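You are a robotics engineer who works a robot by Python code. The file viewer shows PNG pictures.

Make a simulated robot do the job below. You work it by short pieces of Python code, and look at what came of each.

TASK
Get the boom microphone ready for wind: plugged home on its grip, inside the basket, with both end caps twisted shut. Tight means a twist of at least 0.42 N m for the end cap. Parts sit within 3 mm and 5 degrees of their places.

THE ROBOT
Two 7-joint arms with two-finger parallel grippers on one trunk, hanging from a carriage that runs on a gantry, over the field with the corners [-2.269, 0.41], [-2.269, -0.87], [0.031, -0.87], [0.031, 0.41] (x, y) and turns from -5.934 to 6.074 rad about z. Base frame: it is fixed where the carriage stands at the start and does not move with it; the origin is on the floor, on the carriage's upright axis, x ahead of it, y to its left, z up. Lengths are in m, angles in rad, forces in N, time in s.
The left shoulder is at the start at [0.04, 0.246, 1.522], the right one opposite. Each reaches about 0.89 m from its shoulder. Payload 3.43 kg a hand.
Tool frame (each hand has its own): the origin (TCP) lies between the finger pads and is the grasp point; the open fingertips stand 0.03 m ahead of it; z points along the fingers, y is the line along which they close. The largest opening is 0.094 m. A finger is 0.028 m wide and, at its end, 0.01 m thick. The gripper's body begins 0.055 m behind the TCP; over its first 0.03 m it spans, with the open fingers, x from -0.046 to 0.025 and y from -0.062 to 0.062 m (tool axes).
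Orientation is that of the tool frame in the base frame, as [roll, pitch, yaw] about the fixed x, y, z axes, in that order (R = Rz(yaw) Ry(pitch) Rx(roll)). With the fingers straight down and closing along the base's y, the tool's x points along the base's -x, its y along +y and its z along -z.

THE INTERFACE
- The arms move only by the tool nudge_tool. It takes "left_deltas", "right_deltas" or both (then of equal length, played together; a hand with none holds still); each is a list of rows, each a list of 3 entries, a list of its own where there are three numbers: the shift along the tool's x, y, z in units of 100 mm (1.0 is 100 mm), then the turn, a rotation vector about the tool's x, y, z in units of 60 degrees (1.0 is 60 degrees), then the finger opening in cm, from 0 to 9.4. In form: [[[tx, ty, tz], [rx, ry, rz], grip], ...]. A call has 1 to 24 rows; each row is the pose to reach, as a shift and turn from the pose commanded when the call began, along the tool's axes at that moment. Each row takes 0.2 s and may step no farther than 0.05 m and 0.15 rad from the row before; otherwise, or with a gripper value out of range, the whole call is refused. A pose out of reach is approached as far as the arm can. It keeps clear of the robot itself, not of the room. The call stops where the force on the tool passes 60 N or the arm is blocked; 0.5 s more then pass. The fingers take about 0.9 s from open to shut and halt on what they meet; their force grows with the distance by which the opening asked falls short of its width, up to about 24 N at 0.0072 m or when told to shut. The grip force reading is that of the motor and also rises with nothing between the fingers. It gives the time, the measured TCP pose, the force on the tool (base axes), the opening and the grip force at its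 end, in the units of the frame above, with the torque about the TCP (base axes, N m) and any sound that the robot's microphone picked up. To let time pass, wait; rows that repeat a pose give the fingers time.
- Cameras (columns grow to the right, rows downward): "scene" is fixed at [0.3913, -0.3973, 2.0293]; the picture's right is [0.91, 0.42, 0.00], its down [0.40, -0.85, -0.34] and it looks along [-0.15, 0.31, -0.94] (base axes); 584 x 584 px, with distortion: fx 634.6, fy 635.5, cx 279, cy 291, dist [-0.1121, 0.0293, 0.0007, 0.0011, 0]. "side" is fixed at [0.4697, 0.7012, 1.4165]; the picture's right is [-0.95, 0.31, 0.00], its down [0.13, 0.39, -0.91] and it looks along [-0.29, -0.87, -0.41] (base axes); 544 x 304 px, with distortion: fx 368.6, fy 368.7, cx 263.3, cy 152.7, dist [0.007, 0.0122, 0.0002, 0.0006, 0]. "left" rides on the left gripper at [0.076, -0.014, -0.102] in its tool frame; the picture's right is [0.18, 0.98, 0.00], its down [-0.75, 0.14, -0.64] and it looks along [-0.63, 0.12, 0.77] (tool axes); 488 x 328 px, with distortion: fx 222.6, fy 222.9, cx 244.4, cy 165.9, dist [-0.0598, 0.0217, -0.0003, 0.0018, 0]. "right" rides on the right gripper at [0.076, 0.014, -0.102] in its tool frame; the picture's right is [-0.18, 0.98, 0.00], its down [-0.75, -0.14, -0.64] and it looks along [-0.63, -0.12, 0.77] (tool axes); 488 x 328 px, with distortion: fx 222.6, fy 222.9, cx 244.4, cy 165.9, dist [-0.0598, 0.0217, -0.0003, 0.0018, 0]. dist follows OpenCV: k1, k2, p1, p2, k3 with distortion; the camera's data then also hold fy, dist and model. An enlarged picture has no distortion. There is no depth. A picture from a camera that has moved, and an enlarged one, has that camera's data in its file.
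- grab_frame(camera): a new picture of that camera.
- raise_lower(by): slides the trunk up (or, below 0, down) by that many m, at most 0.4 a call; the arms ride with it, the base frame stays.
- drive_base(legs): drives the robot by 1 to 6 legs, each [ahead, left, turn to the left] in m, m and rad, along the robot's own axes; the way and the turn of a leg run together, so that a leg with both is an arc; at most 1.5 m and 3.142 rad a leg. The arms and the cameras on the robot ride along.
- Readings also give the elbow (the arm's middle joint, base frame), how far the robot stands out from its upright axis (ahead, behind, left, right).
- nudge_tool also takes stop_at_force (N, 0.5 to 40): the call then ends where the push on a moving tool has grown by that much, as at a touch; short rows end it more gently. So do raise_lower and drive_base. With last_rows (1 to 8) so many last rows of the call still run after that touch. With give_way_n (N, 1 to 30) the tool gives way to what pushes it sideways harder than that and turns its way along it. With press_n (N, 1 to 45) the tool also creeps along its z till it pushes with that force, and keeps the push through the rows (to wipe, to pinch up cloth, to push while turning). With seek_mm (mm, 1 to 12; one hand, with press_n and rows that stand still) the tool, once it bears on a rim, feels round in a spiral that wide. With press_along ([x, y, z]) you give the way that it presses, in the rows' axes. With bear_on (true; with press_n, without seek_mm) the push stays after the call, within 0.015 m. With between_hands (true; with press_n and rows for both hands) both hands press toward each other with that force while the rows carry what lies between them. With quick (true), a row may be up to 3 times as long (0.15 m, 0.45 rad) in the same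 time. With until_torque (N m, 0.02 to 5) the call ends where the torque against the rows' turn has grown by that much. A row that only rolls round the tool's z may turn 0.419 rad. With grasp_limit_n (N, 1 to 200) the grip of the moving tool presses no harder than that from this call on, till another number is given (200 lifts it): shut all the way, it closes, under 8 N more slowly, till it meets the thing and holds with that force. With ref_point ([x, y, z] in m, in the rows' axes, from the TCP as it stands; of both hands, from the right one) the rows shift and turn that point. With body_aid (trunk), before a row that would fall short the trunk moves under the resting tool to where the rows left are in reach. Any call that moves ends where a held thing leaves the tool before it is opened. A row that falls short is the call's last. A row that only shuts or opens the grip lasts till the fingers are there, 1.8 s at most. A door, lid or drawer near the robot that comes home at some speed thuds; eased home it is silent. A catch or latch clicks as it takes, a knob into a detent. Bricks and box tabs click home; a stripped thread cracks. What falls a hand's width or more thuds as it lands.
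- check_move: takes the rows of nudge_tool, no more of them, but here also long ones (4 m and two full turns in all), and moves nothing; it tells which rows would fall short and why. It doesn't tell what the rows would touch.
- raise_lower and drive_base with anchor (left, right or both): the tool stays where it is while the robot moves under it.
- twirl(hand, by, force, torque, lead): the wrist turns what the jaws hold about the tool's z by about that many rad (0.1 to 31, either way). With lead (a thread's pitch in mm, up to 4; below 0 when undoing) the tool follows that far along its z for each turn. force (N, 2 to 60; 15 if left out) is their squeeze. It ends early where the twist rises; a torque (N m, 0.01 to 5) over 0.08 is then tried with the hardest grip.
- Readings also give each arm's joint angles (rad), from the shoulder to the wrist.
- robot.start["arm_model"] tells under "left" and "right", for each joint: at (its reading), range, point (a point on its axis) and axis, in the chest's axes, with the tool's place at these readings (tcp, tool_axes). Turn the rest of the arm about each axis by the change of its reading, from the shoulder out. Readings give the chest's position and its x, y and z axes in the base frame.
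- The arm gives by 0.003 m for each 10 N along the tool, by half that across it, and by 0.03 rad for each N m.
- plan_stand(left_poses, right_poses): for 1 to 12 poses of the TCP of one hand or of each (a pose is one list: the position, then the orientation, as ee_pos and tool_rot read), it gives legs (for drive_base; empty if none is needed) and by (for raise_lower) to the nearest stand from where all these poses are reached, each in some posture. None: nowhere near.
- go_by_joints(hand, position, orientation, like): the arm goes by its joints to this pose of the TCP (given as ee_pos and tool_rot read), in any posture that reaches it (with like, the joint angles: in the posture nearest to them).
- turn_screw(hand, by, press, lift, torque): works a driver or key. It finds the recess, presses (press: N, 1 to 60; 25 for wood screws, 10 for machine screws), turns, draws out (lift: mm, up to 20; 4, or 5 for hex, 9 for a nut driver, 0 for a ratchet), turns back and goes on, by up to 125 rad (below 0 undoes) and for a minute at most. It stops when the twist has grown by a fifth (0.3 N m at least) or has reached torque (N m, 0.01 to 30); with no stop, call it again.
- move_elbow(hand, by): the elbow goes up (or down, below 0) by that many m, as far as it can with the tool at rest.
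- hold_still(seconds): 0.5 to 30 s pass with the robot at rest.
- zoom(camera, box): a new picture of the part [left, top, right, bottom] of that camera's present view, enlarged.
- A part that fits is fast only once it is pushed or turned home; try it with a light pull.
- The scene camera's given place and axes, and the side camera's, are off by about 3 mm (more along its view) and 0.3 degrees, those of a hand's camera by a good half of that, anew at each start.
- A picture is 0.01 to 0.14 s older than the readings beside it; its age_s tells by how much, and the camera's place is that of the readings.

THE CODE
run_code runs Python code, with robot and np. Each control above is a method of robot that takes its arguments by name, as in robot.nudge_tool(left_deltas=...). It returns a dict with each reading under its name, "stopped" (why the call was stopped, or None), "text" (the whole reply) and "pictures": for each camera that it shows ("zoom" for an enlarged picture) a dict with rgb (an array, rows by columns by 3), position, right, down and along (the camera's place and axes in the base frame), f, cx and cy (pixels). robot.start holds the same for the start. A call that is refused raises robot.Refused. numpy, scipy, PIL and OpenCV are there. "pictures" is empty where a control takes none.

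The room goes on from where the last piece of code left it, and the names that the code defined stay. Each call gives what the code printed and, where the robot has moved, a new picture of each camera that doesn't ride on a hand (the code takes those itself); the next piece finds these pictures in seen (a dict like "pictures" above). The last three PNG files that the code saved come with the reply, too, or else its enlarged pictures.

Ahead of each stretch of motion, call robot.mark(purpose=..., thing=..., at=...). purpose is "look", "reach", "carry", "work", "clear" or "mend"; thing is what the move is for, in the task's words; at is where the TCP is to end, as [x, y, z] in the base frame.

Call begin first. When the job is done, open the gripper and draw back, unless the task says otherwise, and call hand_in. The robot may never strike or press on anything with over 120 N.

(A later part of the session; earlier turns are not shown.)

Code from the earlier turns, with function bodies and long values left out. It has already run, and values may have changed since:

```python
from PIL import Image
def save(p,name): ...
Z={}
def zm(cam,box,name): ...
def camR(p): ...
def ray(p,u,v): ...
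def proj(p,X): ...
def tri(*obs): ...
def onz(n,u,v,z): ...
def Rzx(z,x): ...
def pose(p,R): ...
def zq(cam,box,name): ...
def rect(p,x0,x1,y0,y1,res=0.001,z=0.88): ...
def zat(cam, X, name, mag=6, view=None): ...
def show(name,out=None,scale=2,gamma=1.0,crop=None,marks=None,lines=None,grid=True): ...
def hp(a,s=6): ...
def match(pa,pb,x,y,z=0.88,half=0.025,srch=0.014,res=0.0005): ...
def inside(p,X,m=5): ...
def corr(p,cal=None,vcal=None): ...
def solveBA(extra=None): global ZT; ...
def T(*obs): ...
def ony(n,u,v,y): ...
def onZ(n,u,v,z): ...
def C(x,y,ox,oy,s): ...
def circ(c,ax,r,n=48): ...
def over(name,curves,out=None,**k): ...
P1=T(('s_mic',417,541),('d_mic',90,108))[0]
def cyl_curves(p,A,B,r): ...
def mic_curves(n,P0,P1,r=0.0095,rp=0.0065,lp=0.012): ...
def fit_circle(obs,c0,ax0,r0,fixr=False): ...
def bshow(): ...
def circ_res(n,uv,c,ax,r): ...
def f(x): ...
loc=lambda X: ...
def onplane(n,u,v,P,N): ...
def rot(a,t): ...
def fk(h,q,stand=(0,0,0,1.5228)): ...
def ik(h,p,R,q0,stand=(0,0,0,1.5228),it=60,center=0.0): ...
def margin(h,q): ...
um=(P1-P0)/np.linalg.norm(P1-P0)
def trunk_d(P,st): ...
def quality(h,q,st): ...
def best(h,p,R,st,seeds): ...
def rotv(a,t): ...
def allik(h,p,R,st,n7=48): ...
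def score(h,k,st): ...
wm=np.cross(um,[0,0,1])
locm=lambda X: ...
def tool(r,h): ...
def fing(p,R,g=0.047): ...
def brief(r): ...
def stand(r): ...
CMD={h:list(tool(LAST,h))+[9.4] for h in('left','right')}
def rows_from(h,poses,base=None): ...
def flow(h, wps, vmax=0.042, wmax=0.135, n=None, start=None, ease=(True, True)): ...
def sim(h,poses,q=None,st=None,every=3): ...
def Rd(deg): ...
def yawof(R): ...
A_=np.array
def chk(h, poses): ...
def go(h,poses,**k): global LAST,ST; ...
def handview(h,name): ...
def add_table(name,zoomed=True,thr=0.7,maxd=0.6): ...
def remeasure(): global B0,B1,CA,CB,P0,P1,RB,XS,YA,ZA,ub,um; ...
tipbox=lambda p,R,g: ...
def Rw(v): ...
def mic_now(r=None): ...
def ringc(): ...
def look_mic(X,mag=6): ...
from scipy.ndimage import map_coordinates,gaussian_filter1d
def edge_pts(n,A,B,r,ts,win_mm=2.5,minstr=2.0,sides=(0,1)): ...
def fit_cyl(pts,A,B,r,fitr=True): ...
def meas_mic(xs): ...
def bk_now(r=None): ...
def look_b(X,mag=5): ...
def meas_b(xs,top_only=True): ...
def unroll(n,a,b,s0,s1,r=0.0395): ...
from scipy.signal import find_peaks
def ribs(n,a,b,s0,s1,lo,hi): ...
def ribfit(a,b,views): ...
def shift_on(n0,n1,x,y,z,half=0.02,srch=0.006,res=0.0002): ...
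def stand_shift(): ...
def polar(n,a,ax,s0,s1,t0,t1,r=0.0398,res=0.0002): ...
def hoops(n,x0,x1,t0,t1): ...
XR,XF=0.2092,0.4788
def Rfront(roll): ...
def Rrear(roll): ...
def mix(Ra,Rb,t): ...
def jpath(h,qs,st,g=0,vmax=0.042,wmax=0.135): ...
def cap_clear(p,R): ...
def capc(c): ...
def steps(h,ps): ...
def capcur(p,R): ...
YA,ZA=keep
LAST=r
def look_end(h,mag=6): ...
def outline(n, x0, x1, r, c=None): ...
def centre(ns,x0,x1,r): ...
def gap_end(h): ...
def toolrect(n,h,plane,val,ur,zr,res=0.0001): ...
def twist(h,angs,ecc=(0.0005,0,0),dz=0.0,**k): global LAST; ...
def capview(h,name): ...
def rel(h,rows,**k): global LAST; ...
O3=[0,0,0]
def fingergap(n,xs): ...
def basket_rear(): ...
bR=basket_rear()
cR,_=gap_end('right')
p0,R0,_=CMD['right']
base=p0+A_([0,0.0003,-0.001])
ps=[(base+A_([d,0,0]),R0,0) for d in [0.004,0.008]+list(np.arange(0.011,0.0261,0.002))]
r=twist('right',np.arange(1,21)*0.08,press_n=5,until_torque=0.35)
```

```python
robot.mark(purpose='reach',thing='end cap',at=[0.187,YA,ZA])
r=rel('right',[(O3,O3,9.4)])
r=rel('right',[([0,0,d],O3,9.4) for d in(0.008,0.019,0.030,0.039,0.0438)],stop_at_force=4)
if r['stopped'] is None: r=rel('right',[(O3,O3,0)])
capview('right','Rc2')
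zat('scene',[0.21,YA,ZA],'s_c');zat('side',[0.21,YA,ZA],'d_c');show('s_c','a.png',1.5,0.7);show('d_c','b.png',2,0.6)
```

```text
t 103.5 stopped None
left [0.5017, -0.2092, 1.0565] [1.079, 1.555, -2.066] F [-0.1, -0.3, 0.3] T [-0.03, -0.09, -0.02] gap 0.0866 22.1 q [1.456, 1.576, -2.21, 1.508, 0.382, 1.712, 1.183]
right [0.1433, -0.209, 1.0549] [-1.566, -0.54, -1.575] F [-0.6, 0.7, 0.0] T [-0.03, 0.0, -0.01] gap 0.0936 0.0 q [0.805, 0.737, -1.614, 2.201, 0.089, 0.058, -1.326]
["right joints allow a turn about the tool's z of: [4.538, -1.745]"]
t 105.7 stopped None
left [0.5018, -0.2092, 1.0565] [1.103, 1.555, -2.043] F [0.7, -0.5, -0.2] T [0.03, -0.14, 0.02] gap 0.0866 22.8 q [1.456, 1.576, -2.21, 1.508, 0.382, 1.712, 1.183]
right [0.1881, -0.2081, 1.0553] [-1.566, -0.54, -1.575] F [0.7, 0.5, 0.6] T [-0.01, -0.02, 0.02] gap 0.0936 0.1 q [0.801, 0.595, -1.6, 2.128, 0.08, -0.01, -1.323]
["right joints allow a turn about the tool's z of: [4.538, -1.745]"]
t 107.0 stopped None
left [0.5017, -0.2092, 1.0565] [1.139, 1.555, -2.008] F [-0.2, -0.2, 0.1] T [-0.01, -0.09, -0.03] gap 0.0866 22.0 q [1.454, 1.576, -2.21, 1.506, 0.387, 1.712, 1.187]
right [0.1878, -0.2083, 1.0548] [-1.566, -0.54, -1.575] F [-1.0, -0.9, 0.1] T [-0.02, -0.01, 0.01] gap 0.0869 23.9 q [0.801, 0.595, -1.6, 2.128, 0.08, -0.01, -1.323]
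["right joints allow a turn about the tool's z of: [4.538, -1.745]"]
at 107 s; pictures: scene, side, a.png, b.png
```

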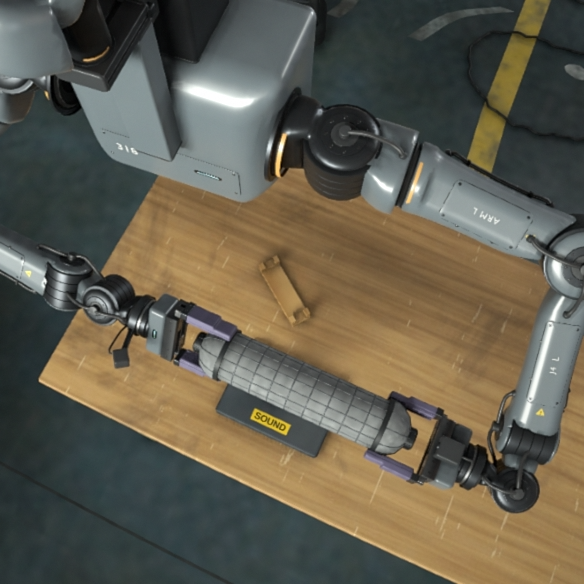

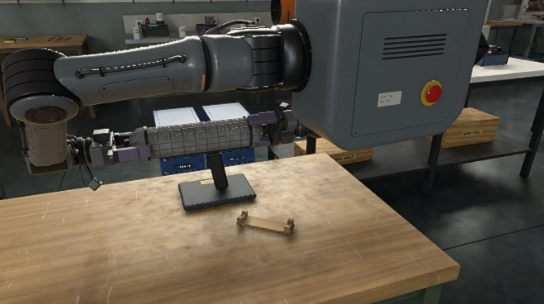

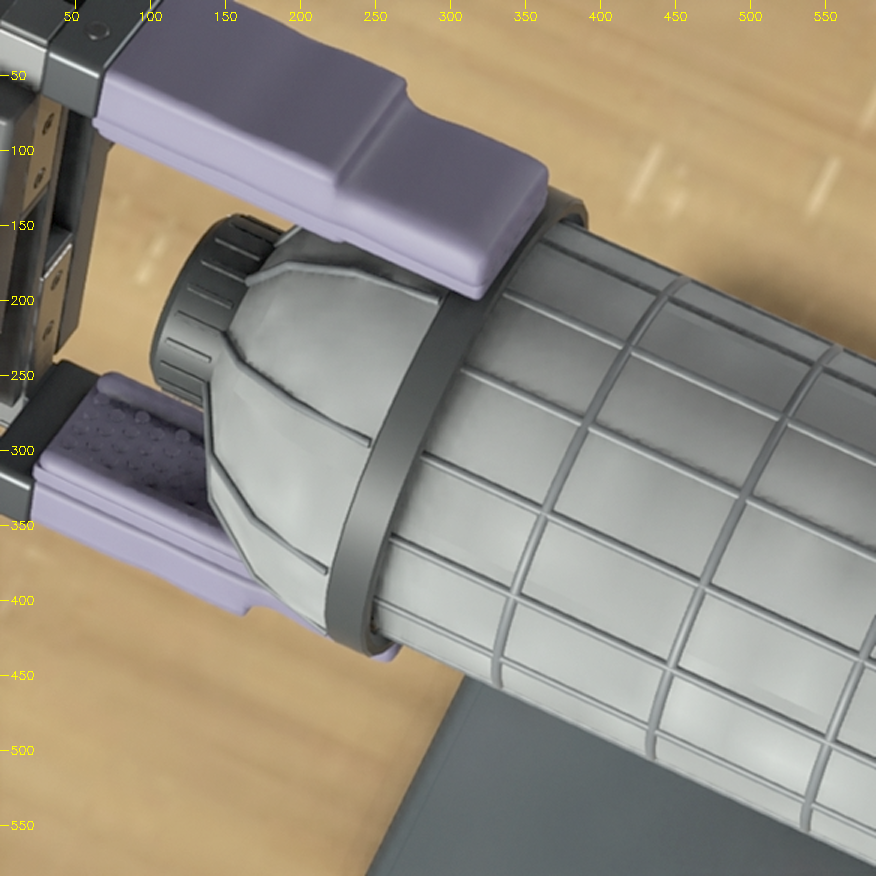

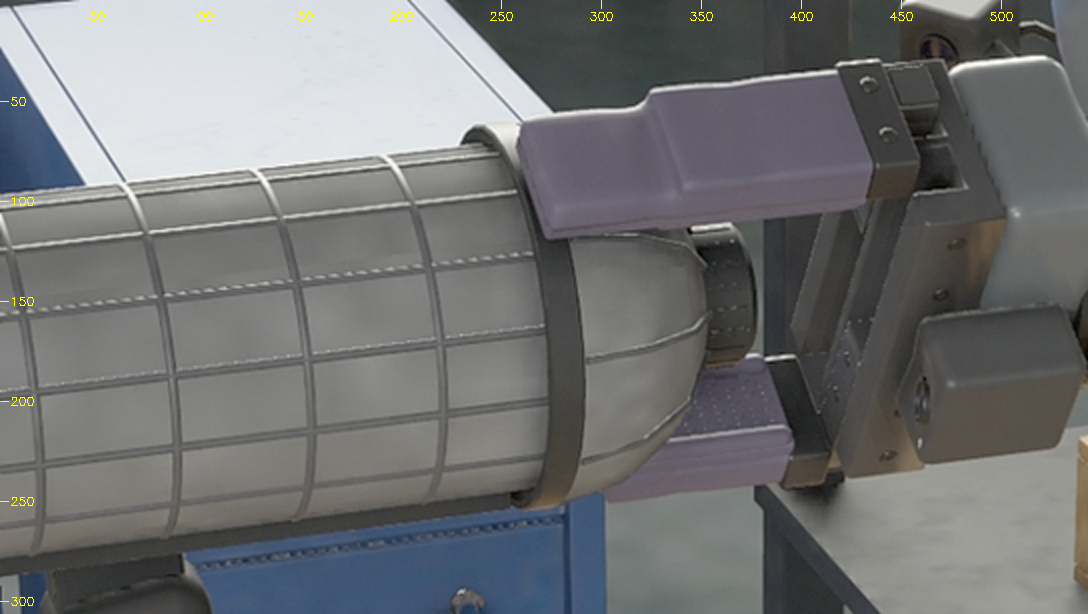

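```python
def capang(h):
    # angle of the cap's ribs and of the basket's ribs at that end (degrees, top toward +y)
    x=0.485 if h=='left' else 0.205;zat('side',[x,YA,ZA],'d_a');zat('scene',[x,YA,ZA],'s_a');o=[]
    for n,lo,hi in(('s_a',-60,40),('d_a',20,115)):
        for (s0,s1,rr) in (((0.482,0.486,0.0432),(0.452,0.467,0.0395)) if h=='left' else ((0.203,0.207,0.0432),(0.222,0.237,0.0395))):
            th,g=unroll(n,A_([0,YA+0.001,ZA]),A_([1,YA+0.001,ZA]),s0,s1,rr);d=gaussian_filter1d(g,40)-gaussian_filter1d(g,8);k,_=find_peaks(d,height=3,distance=150)
            o.append([round(float(t),1) for t in th[k] if lo<t<hi])
    print(h,'cap',o[0],o[2],'basket',o[1],o[3])
capang('left');capang('right')
robot.mark(purpose='work',thing='end cap',at=[0.188,YA,ZA])
r=twist('right',np.arange(1,25)*0.02,ecc=(0,0,0),until_torque=0.6)
capang('left');capang('right')
capview('right','Rc3');Image.fromarray(np.hstack([Z['Rc2z']['rgb'],Z['Rc3z']['rgb']])).save('c.png');stand_shift()
zat('scene',[0.21,YA,ZA],'s_c');show('s_c','a.png',1.5,0.7)
```

```text
left cap [-47.8, -11.5, 25.5] [24.2, 72.4] basket [-46.5, -22.5, 1.8, 26.1] [25.8, 49.8, 74.0, 96.6]
right cap [-59.3, -23.7, 14.3, 31.6] [47.6, 83.1] basket [-46.0, -22.1, 2.3, 26.4] [26.0, 49.9, 74.1, 97.3]
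turned [ 0.001 -0.003  0.155]
t 110.2 stopped stopped in row 10 (right hand): the torque grew by the amount asked; the commanded pose is now the measured one
left [0.5015, -0.2094, 1.0561] [-0.95, 1.56, 2.185] F [0.7, -0.6, 0.6] T [0.09, -0.02, 0.02] gap 0.0866 22.5 q [1.452, 1.576, -2.208, 1.508, 0.377, 1.71, 1.203]
right [0.1881, -0.2101, 1.0556] [-1.567, -0.385, -1.571] F [-0.3, 0.2, 0.6] T [-0.09, 0.0, -0.05] gap 0.0869 23.8 q [0.782, 0.597, -1.574, 2.126, 0.058, -0.009, -1.175]
["right joints allow a turn about the tool's z of: [4.363, -1.92]", 'stopped in row 10 (right hand): the torque grew by the amount asked; the commanded pose is now the measured one']
left cap [-49.7, -13.2, 23.9] [23.1, 70.8] basket [-48.5, -24.4, -0.1, 24.3] [24.7, 48.7, 72.8, 95.4]
right cap [-33.5, 3.2] [38.9, 74.1, 108.9] basket [-48.7, -24.6, -0.2, 23.9] [23.9, 48.1, 72.3, 95.3]
stand shift mm [array([-1.32, -0.09,  1.  ]), array([-1.31, -0.11,  1.  ]), array([-0.02, -0.05,  0.98]), array([-1.47,  0.18,  0.98])]
at 110 s; pictures: scene, side, c.png, a.png
```

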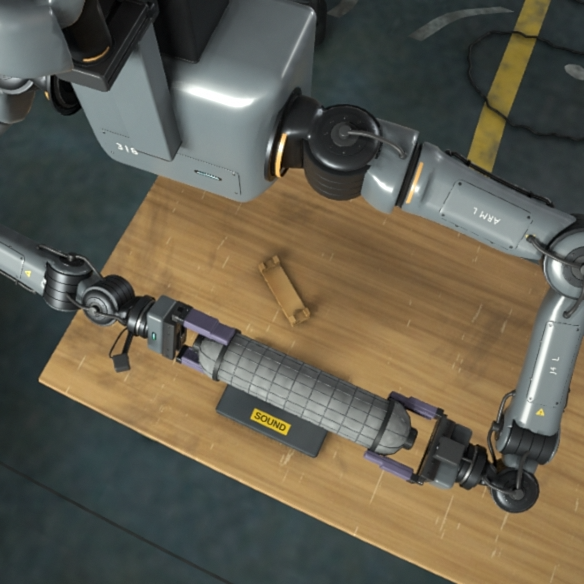

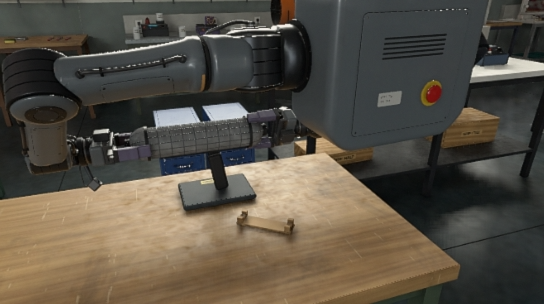

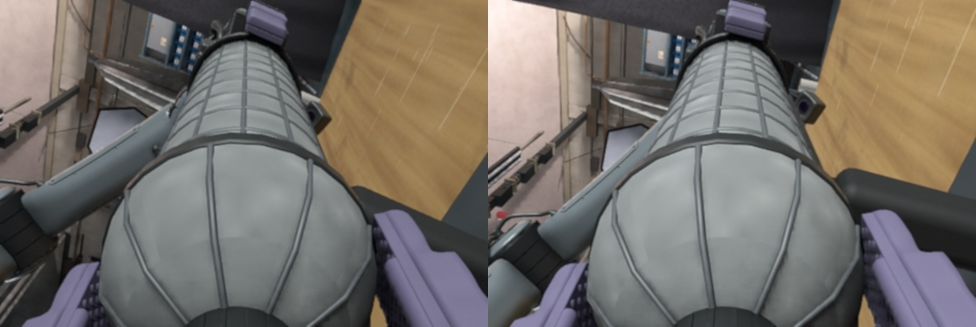

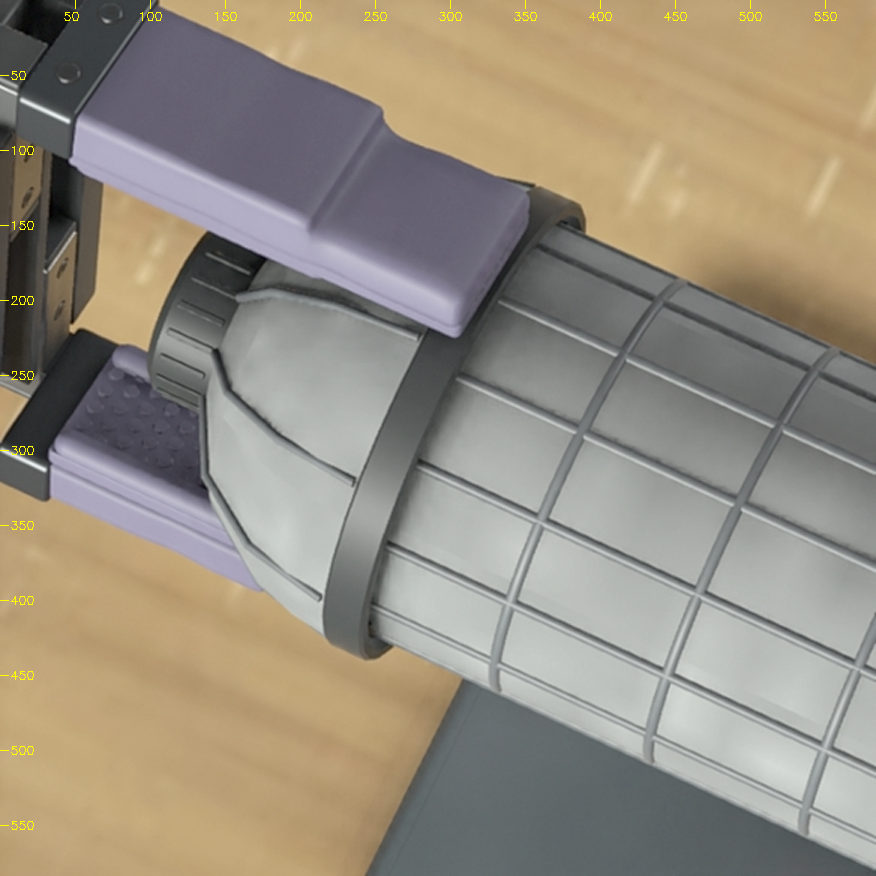

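```python
print('at stop',hoops('s_r',0.225,0.28,-40,20) if False else '',hoops('s_f',0.405,0.46,-40,20),hoops('d_f',0.37,0.46,50,100),hoops('d_r',0.225,0.32,50,100))
def basket_x():
    zat('scene',[0.41,YA,ZA],'s_n',mag=5);zat('side',[0.41,YA,ZA],'d_n',mag=5);zat('side',[0.27,YA,ZA],'d_n2',mag=5)
    print('now    ',hoops('s_n',0.375,0.46,-40,20),hoops('d_n',0.37,0.46,40,80),hoops('d_n2',0.228,0.32,50,100))
basket_x();show('d_n2','a.png',2,0.6)
```

```text
at stop  [0.4188 0.4486] [0.389  0.4188 0.4486] [0.24   0.2698 0.2996]
now     [0.3908 0.4206 0.4504] [0.3906 0.4204 0.4502] [0.2418 0.2714 0.3012]
at 110 s; pictures: a.png
```

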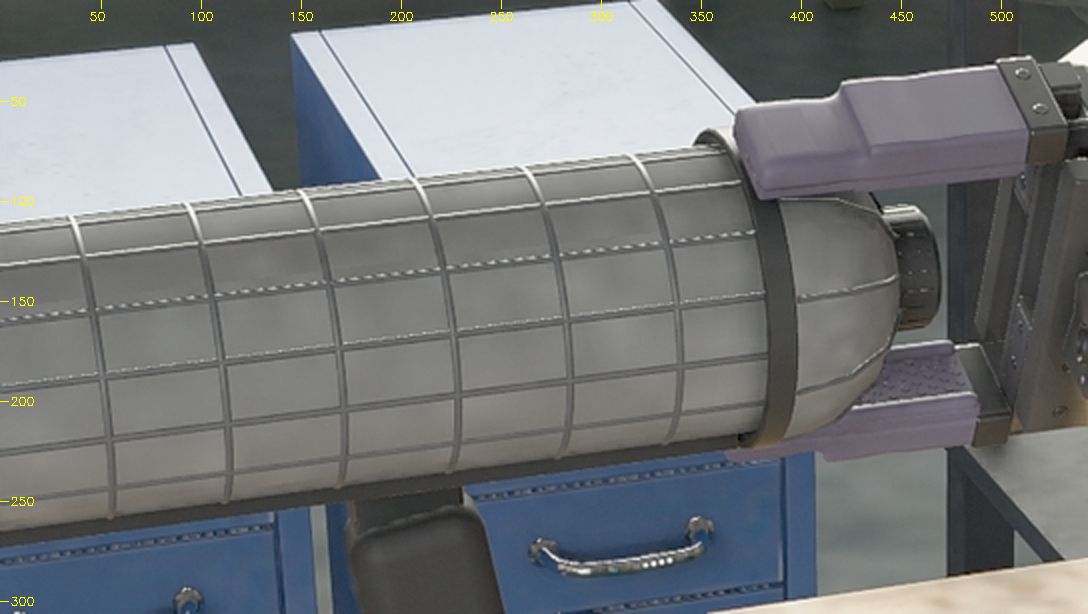

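```python
rowsR=[([0,0,-d],O3,9.4) for d in(0.008,0.025,0.05,0.08,0.105,0.118,0.122)]
print(robot.check_move(right_deltas=[[[v/0.1 for v in s],w,g] for s,w,g in rowsR])['text'])
robot.mark(purpose='clear',thing='end cap',at=[0.066,YA,ZA])
r=rel('right',[(O3,O3,9.4)]+rowsR)
robot.mark(purpose='work',thing='basket',at=[0.4995,YA,ZA])
r=rel('left',[([0,0,d],O3,0) for d in(0.0008,0.0016,0.0024,0.0032,0.004)],stop_at_force=4)
basket_x();stand_shift();capang('left');capang('right')
```

```text
every row is in reach
t 112.6 stopped None
left [0.5019, -0.2094, 1.0562] [-0.933, 1.561, 2.206] F [0.6, 0.1, 2.8] T [-0.02, 0.03, 0.03] gap 0.0866 22.1 q [1.452, 1.578, -2.208, 1.508, 0.38, 1.71, 1.204]
right [0.0646, -0.2098, 1.0569] [-1.567, -0.385, -1.571] F [0.6, -1.3, 0.2] T [0.02, -0.02, 0.0] gap 0.0938 0.0 q [0.75, 0.993, -1.559, 2.295, 0.051, 0.22, -1.183]
["right joints allow a turn about the tool's z of: [4.189, -1.745]"]
t 114.1 stopped stopped in row 5 (left hand): the force on the tool changed by as much as was asked; the commanded pose now lies on the row's line, as far along as the tool got
left [0.499, -0.2102, 1.0557] [-0.929, 1.56, 2.209] F [-0.9, 0.1, 0.4] T [-0.05, -0.11, -0.06] gap 0.0866 22.5 q [1.449, 1.578, -2.206, 1.513, 0.398, 1.705, 1.218]
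right [0.0649, -0.2097, 1.0569] [-1.567, -0.385, -1.571] F [0.3, -0.1, 0.1] T [-0.01, -0.01, 0.01] gap 0.0938 0.1 q [0.75, 0.991, -1.559, 2.293, 0.051, 0.22, -1.183]
["left joints allow a turn about the tool's z of: [4.189, -1.745]", "stopped in row 5 (left hand): the force on the tool changed by as much as was asked; the commanded pose now lies on the row's line, as far along as the tool got"]
now     [0.389  0.419  0.4488] [0.3888 0.4186 0.4484] [0.24   0.2698 0.2996]
stand shift mm [array([-1.32, -0.09,  1.  ]), array([-1.31, -0.11,  1.  ]), array([ 0.1 , -0.05,  0.98]), array([-1.59,  0.13,  0.98])]
left cap [-49.1, -13.1, 24.4] [23.6, 71.2] basket [-48.2, -24.1, 0.2, 24.5] [24.9, 48.8, 73.0, 95.6]
right cap [-33.4, 3.0, 38.0] [39.3, 74.9, 109.8] basket [-48.6, -24.5, -0.1, 23.9] [24.6, 48.6, 72.8, 95.9]
at 114 s; pictures: scene, side, 1561_zoom.png, 1563_zoom.png, 1565_zoom.png
```

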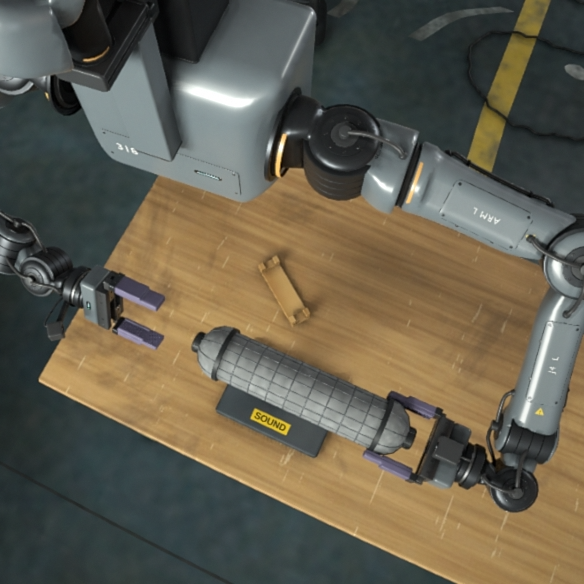

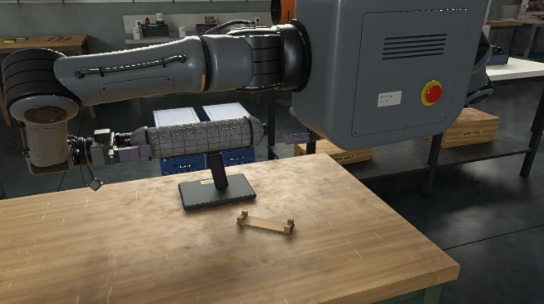

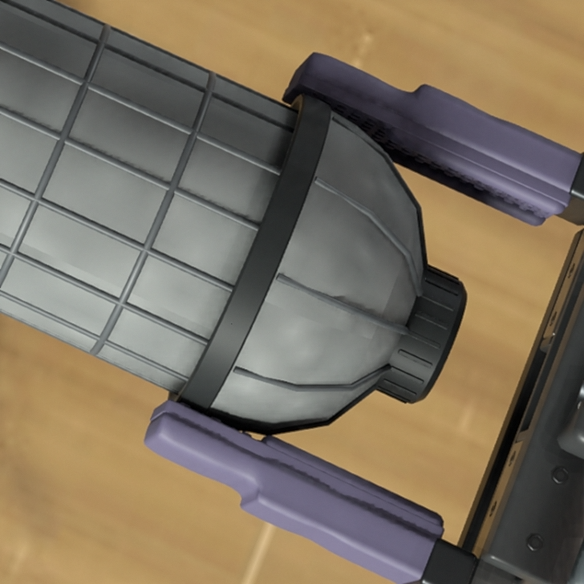

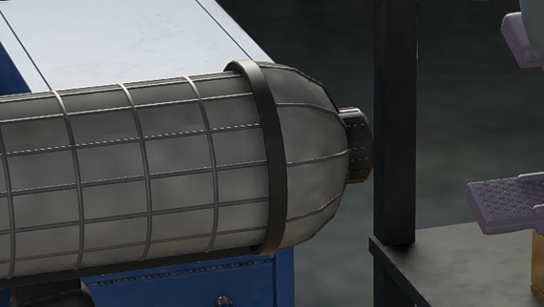

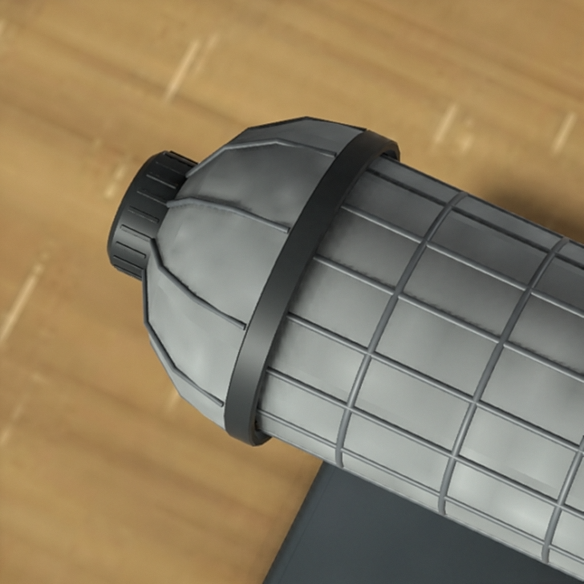

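```python
rowsL=[([-u,0,-d],O3,9.4) for u,d in[(0,0.008),(0,0.025),(0,0.048),(0.003,0.070),(0.02,0.084),(0.05,0.088),(0.08,0.088),(0.095,0.088)]]
t=robot.check_move(left_deltas=[[[v/0.1 for v in s],w,g] for s,w,g in rowsL])['text'];print(t,tool(LAST,'left')[1][:,0])
if t.startswith('every'):
    robot.mark(purpose='clear',thing='end cap',at=[0.587,-0.21,1.15])
    r=rel('left',[(O3,O3,9.4)]+rowsL)
    basket_x();stand_shift();capang('left');capang('right')
    zat('scene',[0.345,YA,ZA],'s_e',mag=2.3);zat('side',[0.345,YA,1.0],'d_e',mag=2.3);show('s_e','a.png',1.6,0.8,grid=False);show('d_e','b.png',2,0.7,grid=False)
    zat('scene',[0.235,-0.02,0.89],'s_rest',mag=5)
    print('rest shift',shift_on('s_mic','s_rest',*(P1-um*0.049+wm*0.018)[:2],0.902,half=0.005,srch=0.004))
```

```text
every row is in reach [-0.0064  0.0087 -0.9999]
t 116.8 stopped None
left [0.5875, -0.2121, 1.1512] [-1.047, 1.558, 2.089] F [-0.4, -0.9, 0.3] T [-0.01, 0.01, 0.01] gap 0.0941 0.1 q [1.529, 1.656, -1.97, 1.342, 0.162, 1.957, 1.297]
right [0.0648, -0.2097, 1.0569] [-1.567, -0.385, -1.571] F [0.7, -0.4, 0.2] T [0.02, -0.02, 0.03] gap 0.0938 0.1 q [0.75, 0.991, -1.559, 2.293, 0.051, 0.22, -1.183]
["left joints allow a turn about the tool's z of: [4.014, -1.047]"]
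now     [0.389  0.419  0.4488] [0.3888 0.4186 0.4484] [0.24   0.2698 0.2996]
stand shift mm [array([-1.32, -0.09,  1.  ]), array([-1.31, -0.11,  1.  ]), array([0.06, 0.02, 0.98]), array([-1.83,  0.07,  0.98])]
left cap [-49.1, -13.0, 24.6] [23.6, 59.5, 94.3] basket [-48.1, -24.1, 0.3, 24.5] [24.9, 48.8, 72.9, 95.7]
right cap [-33.4, 3.1, 38.2] [39.3, 75.0, 109.9] basket [-48.5, -24.4, -0.0, 24.0] [24.7, 48.6, 72.8, 95.9]
rest shift [-0.57  0.63  0.76]
at 117 s; pictures: scene, side, a.png, b.png
```

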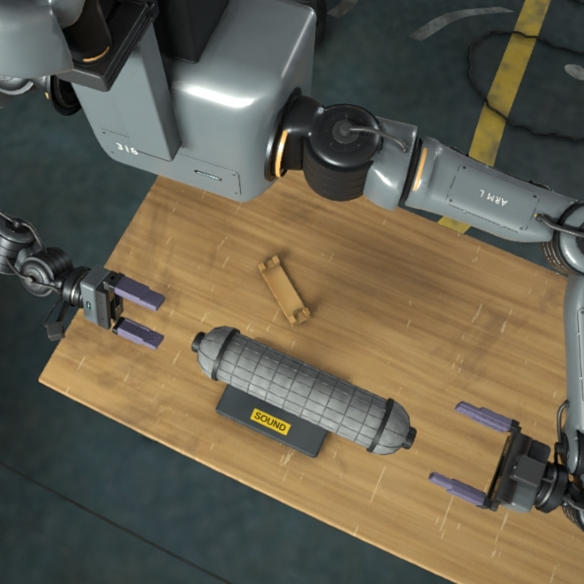

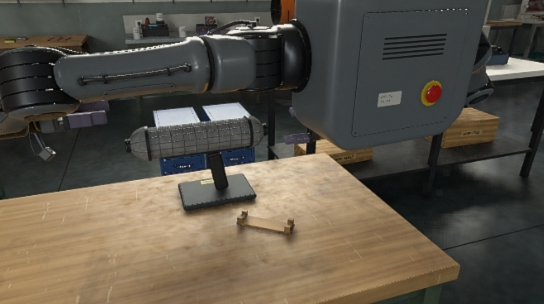

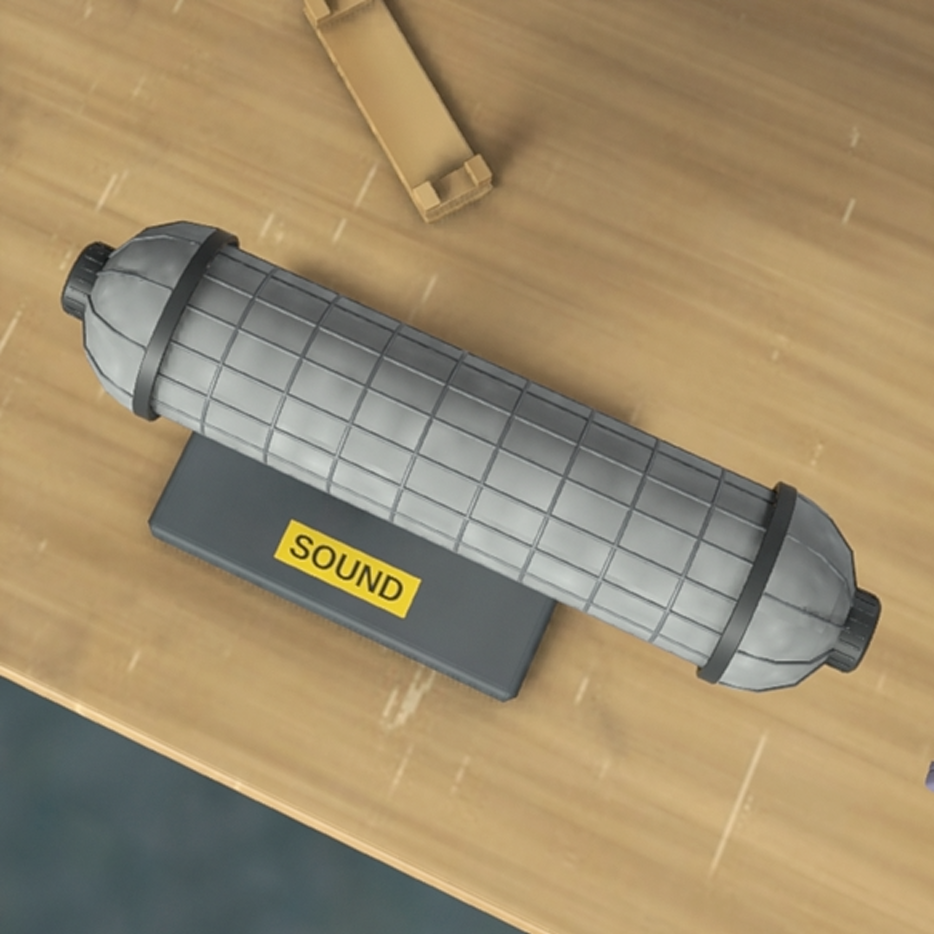

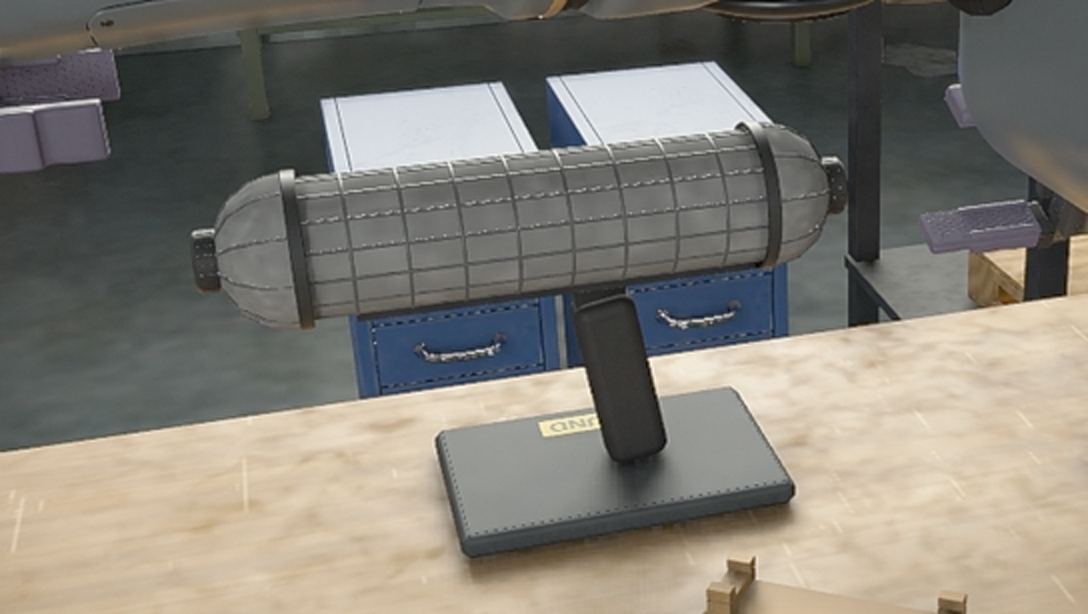

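Request:
hand_in()

```text
Handed in.
```

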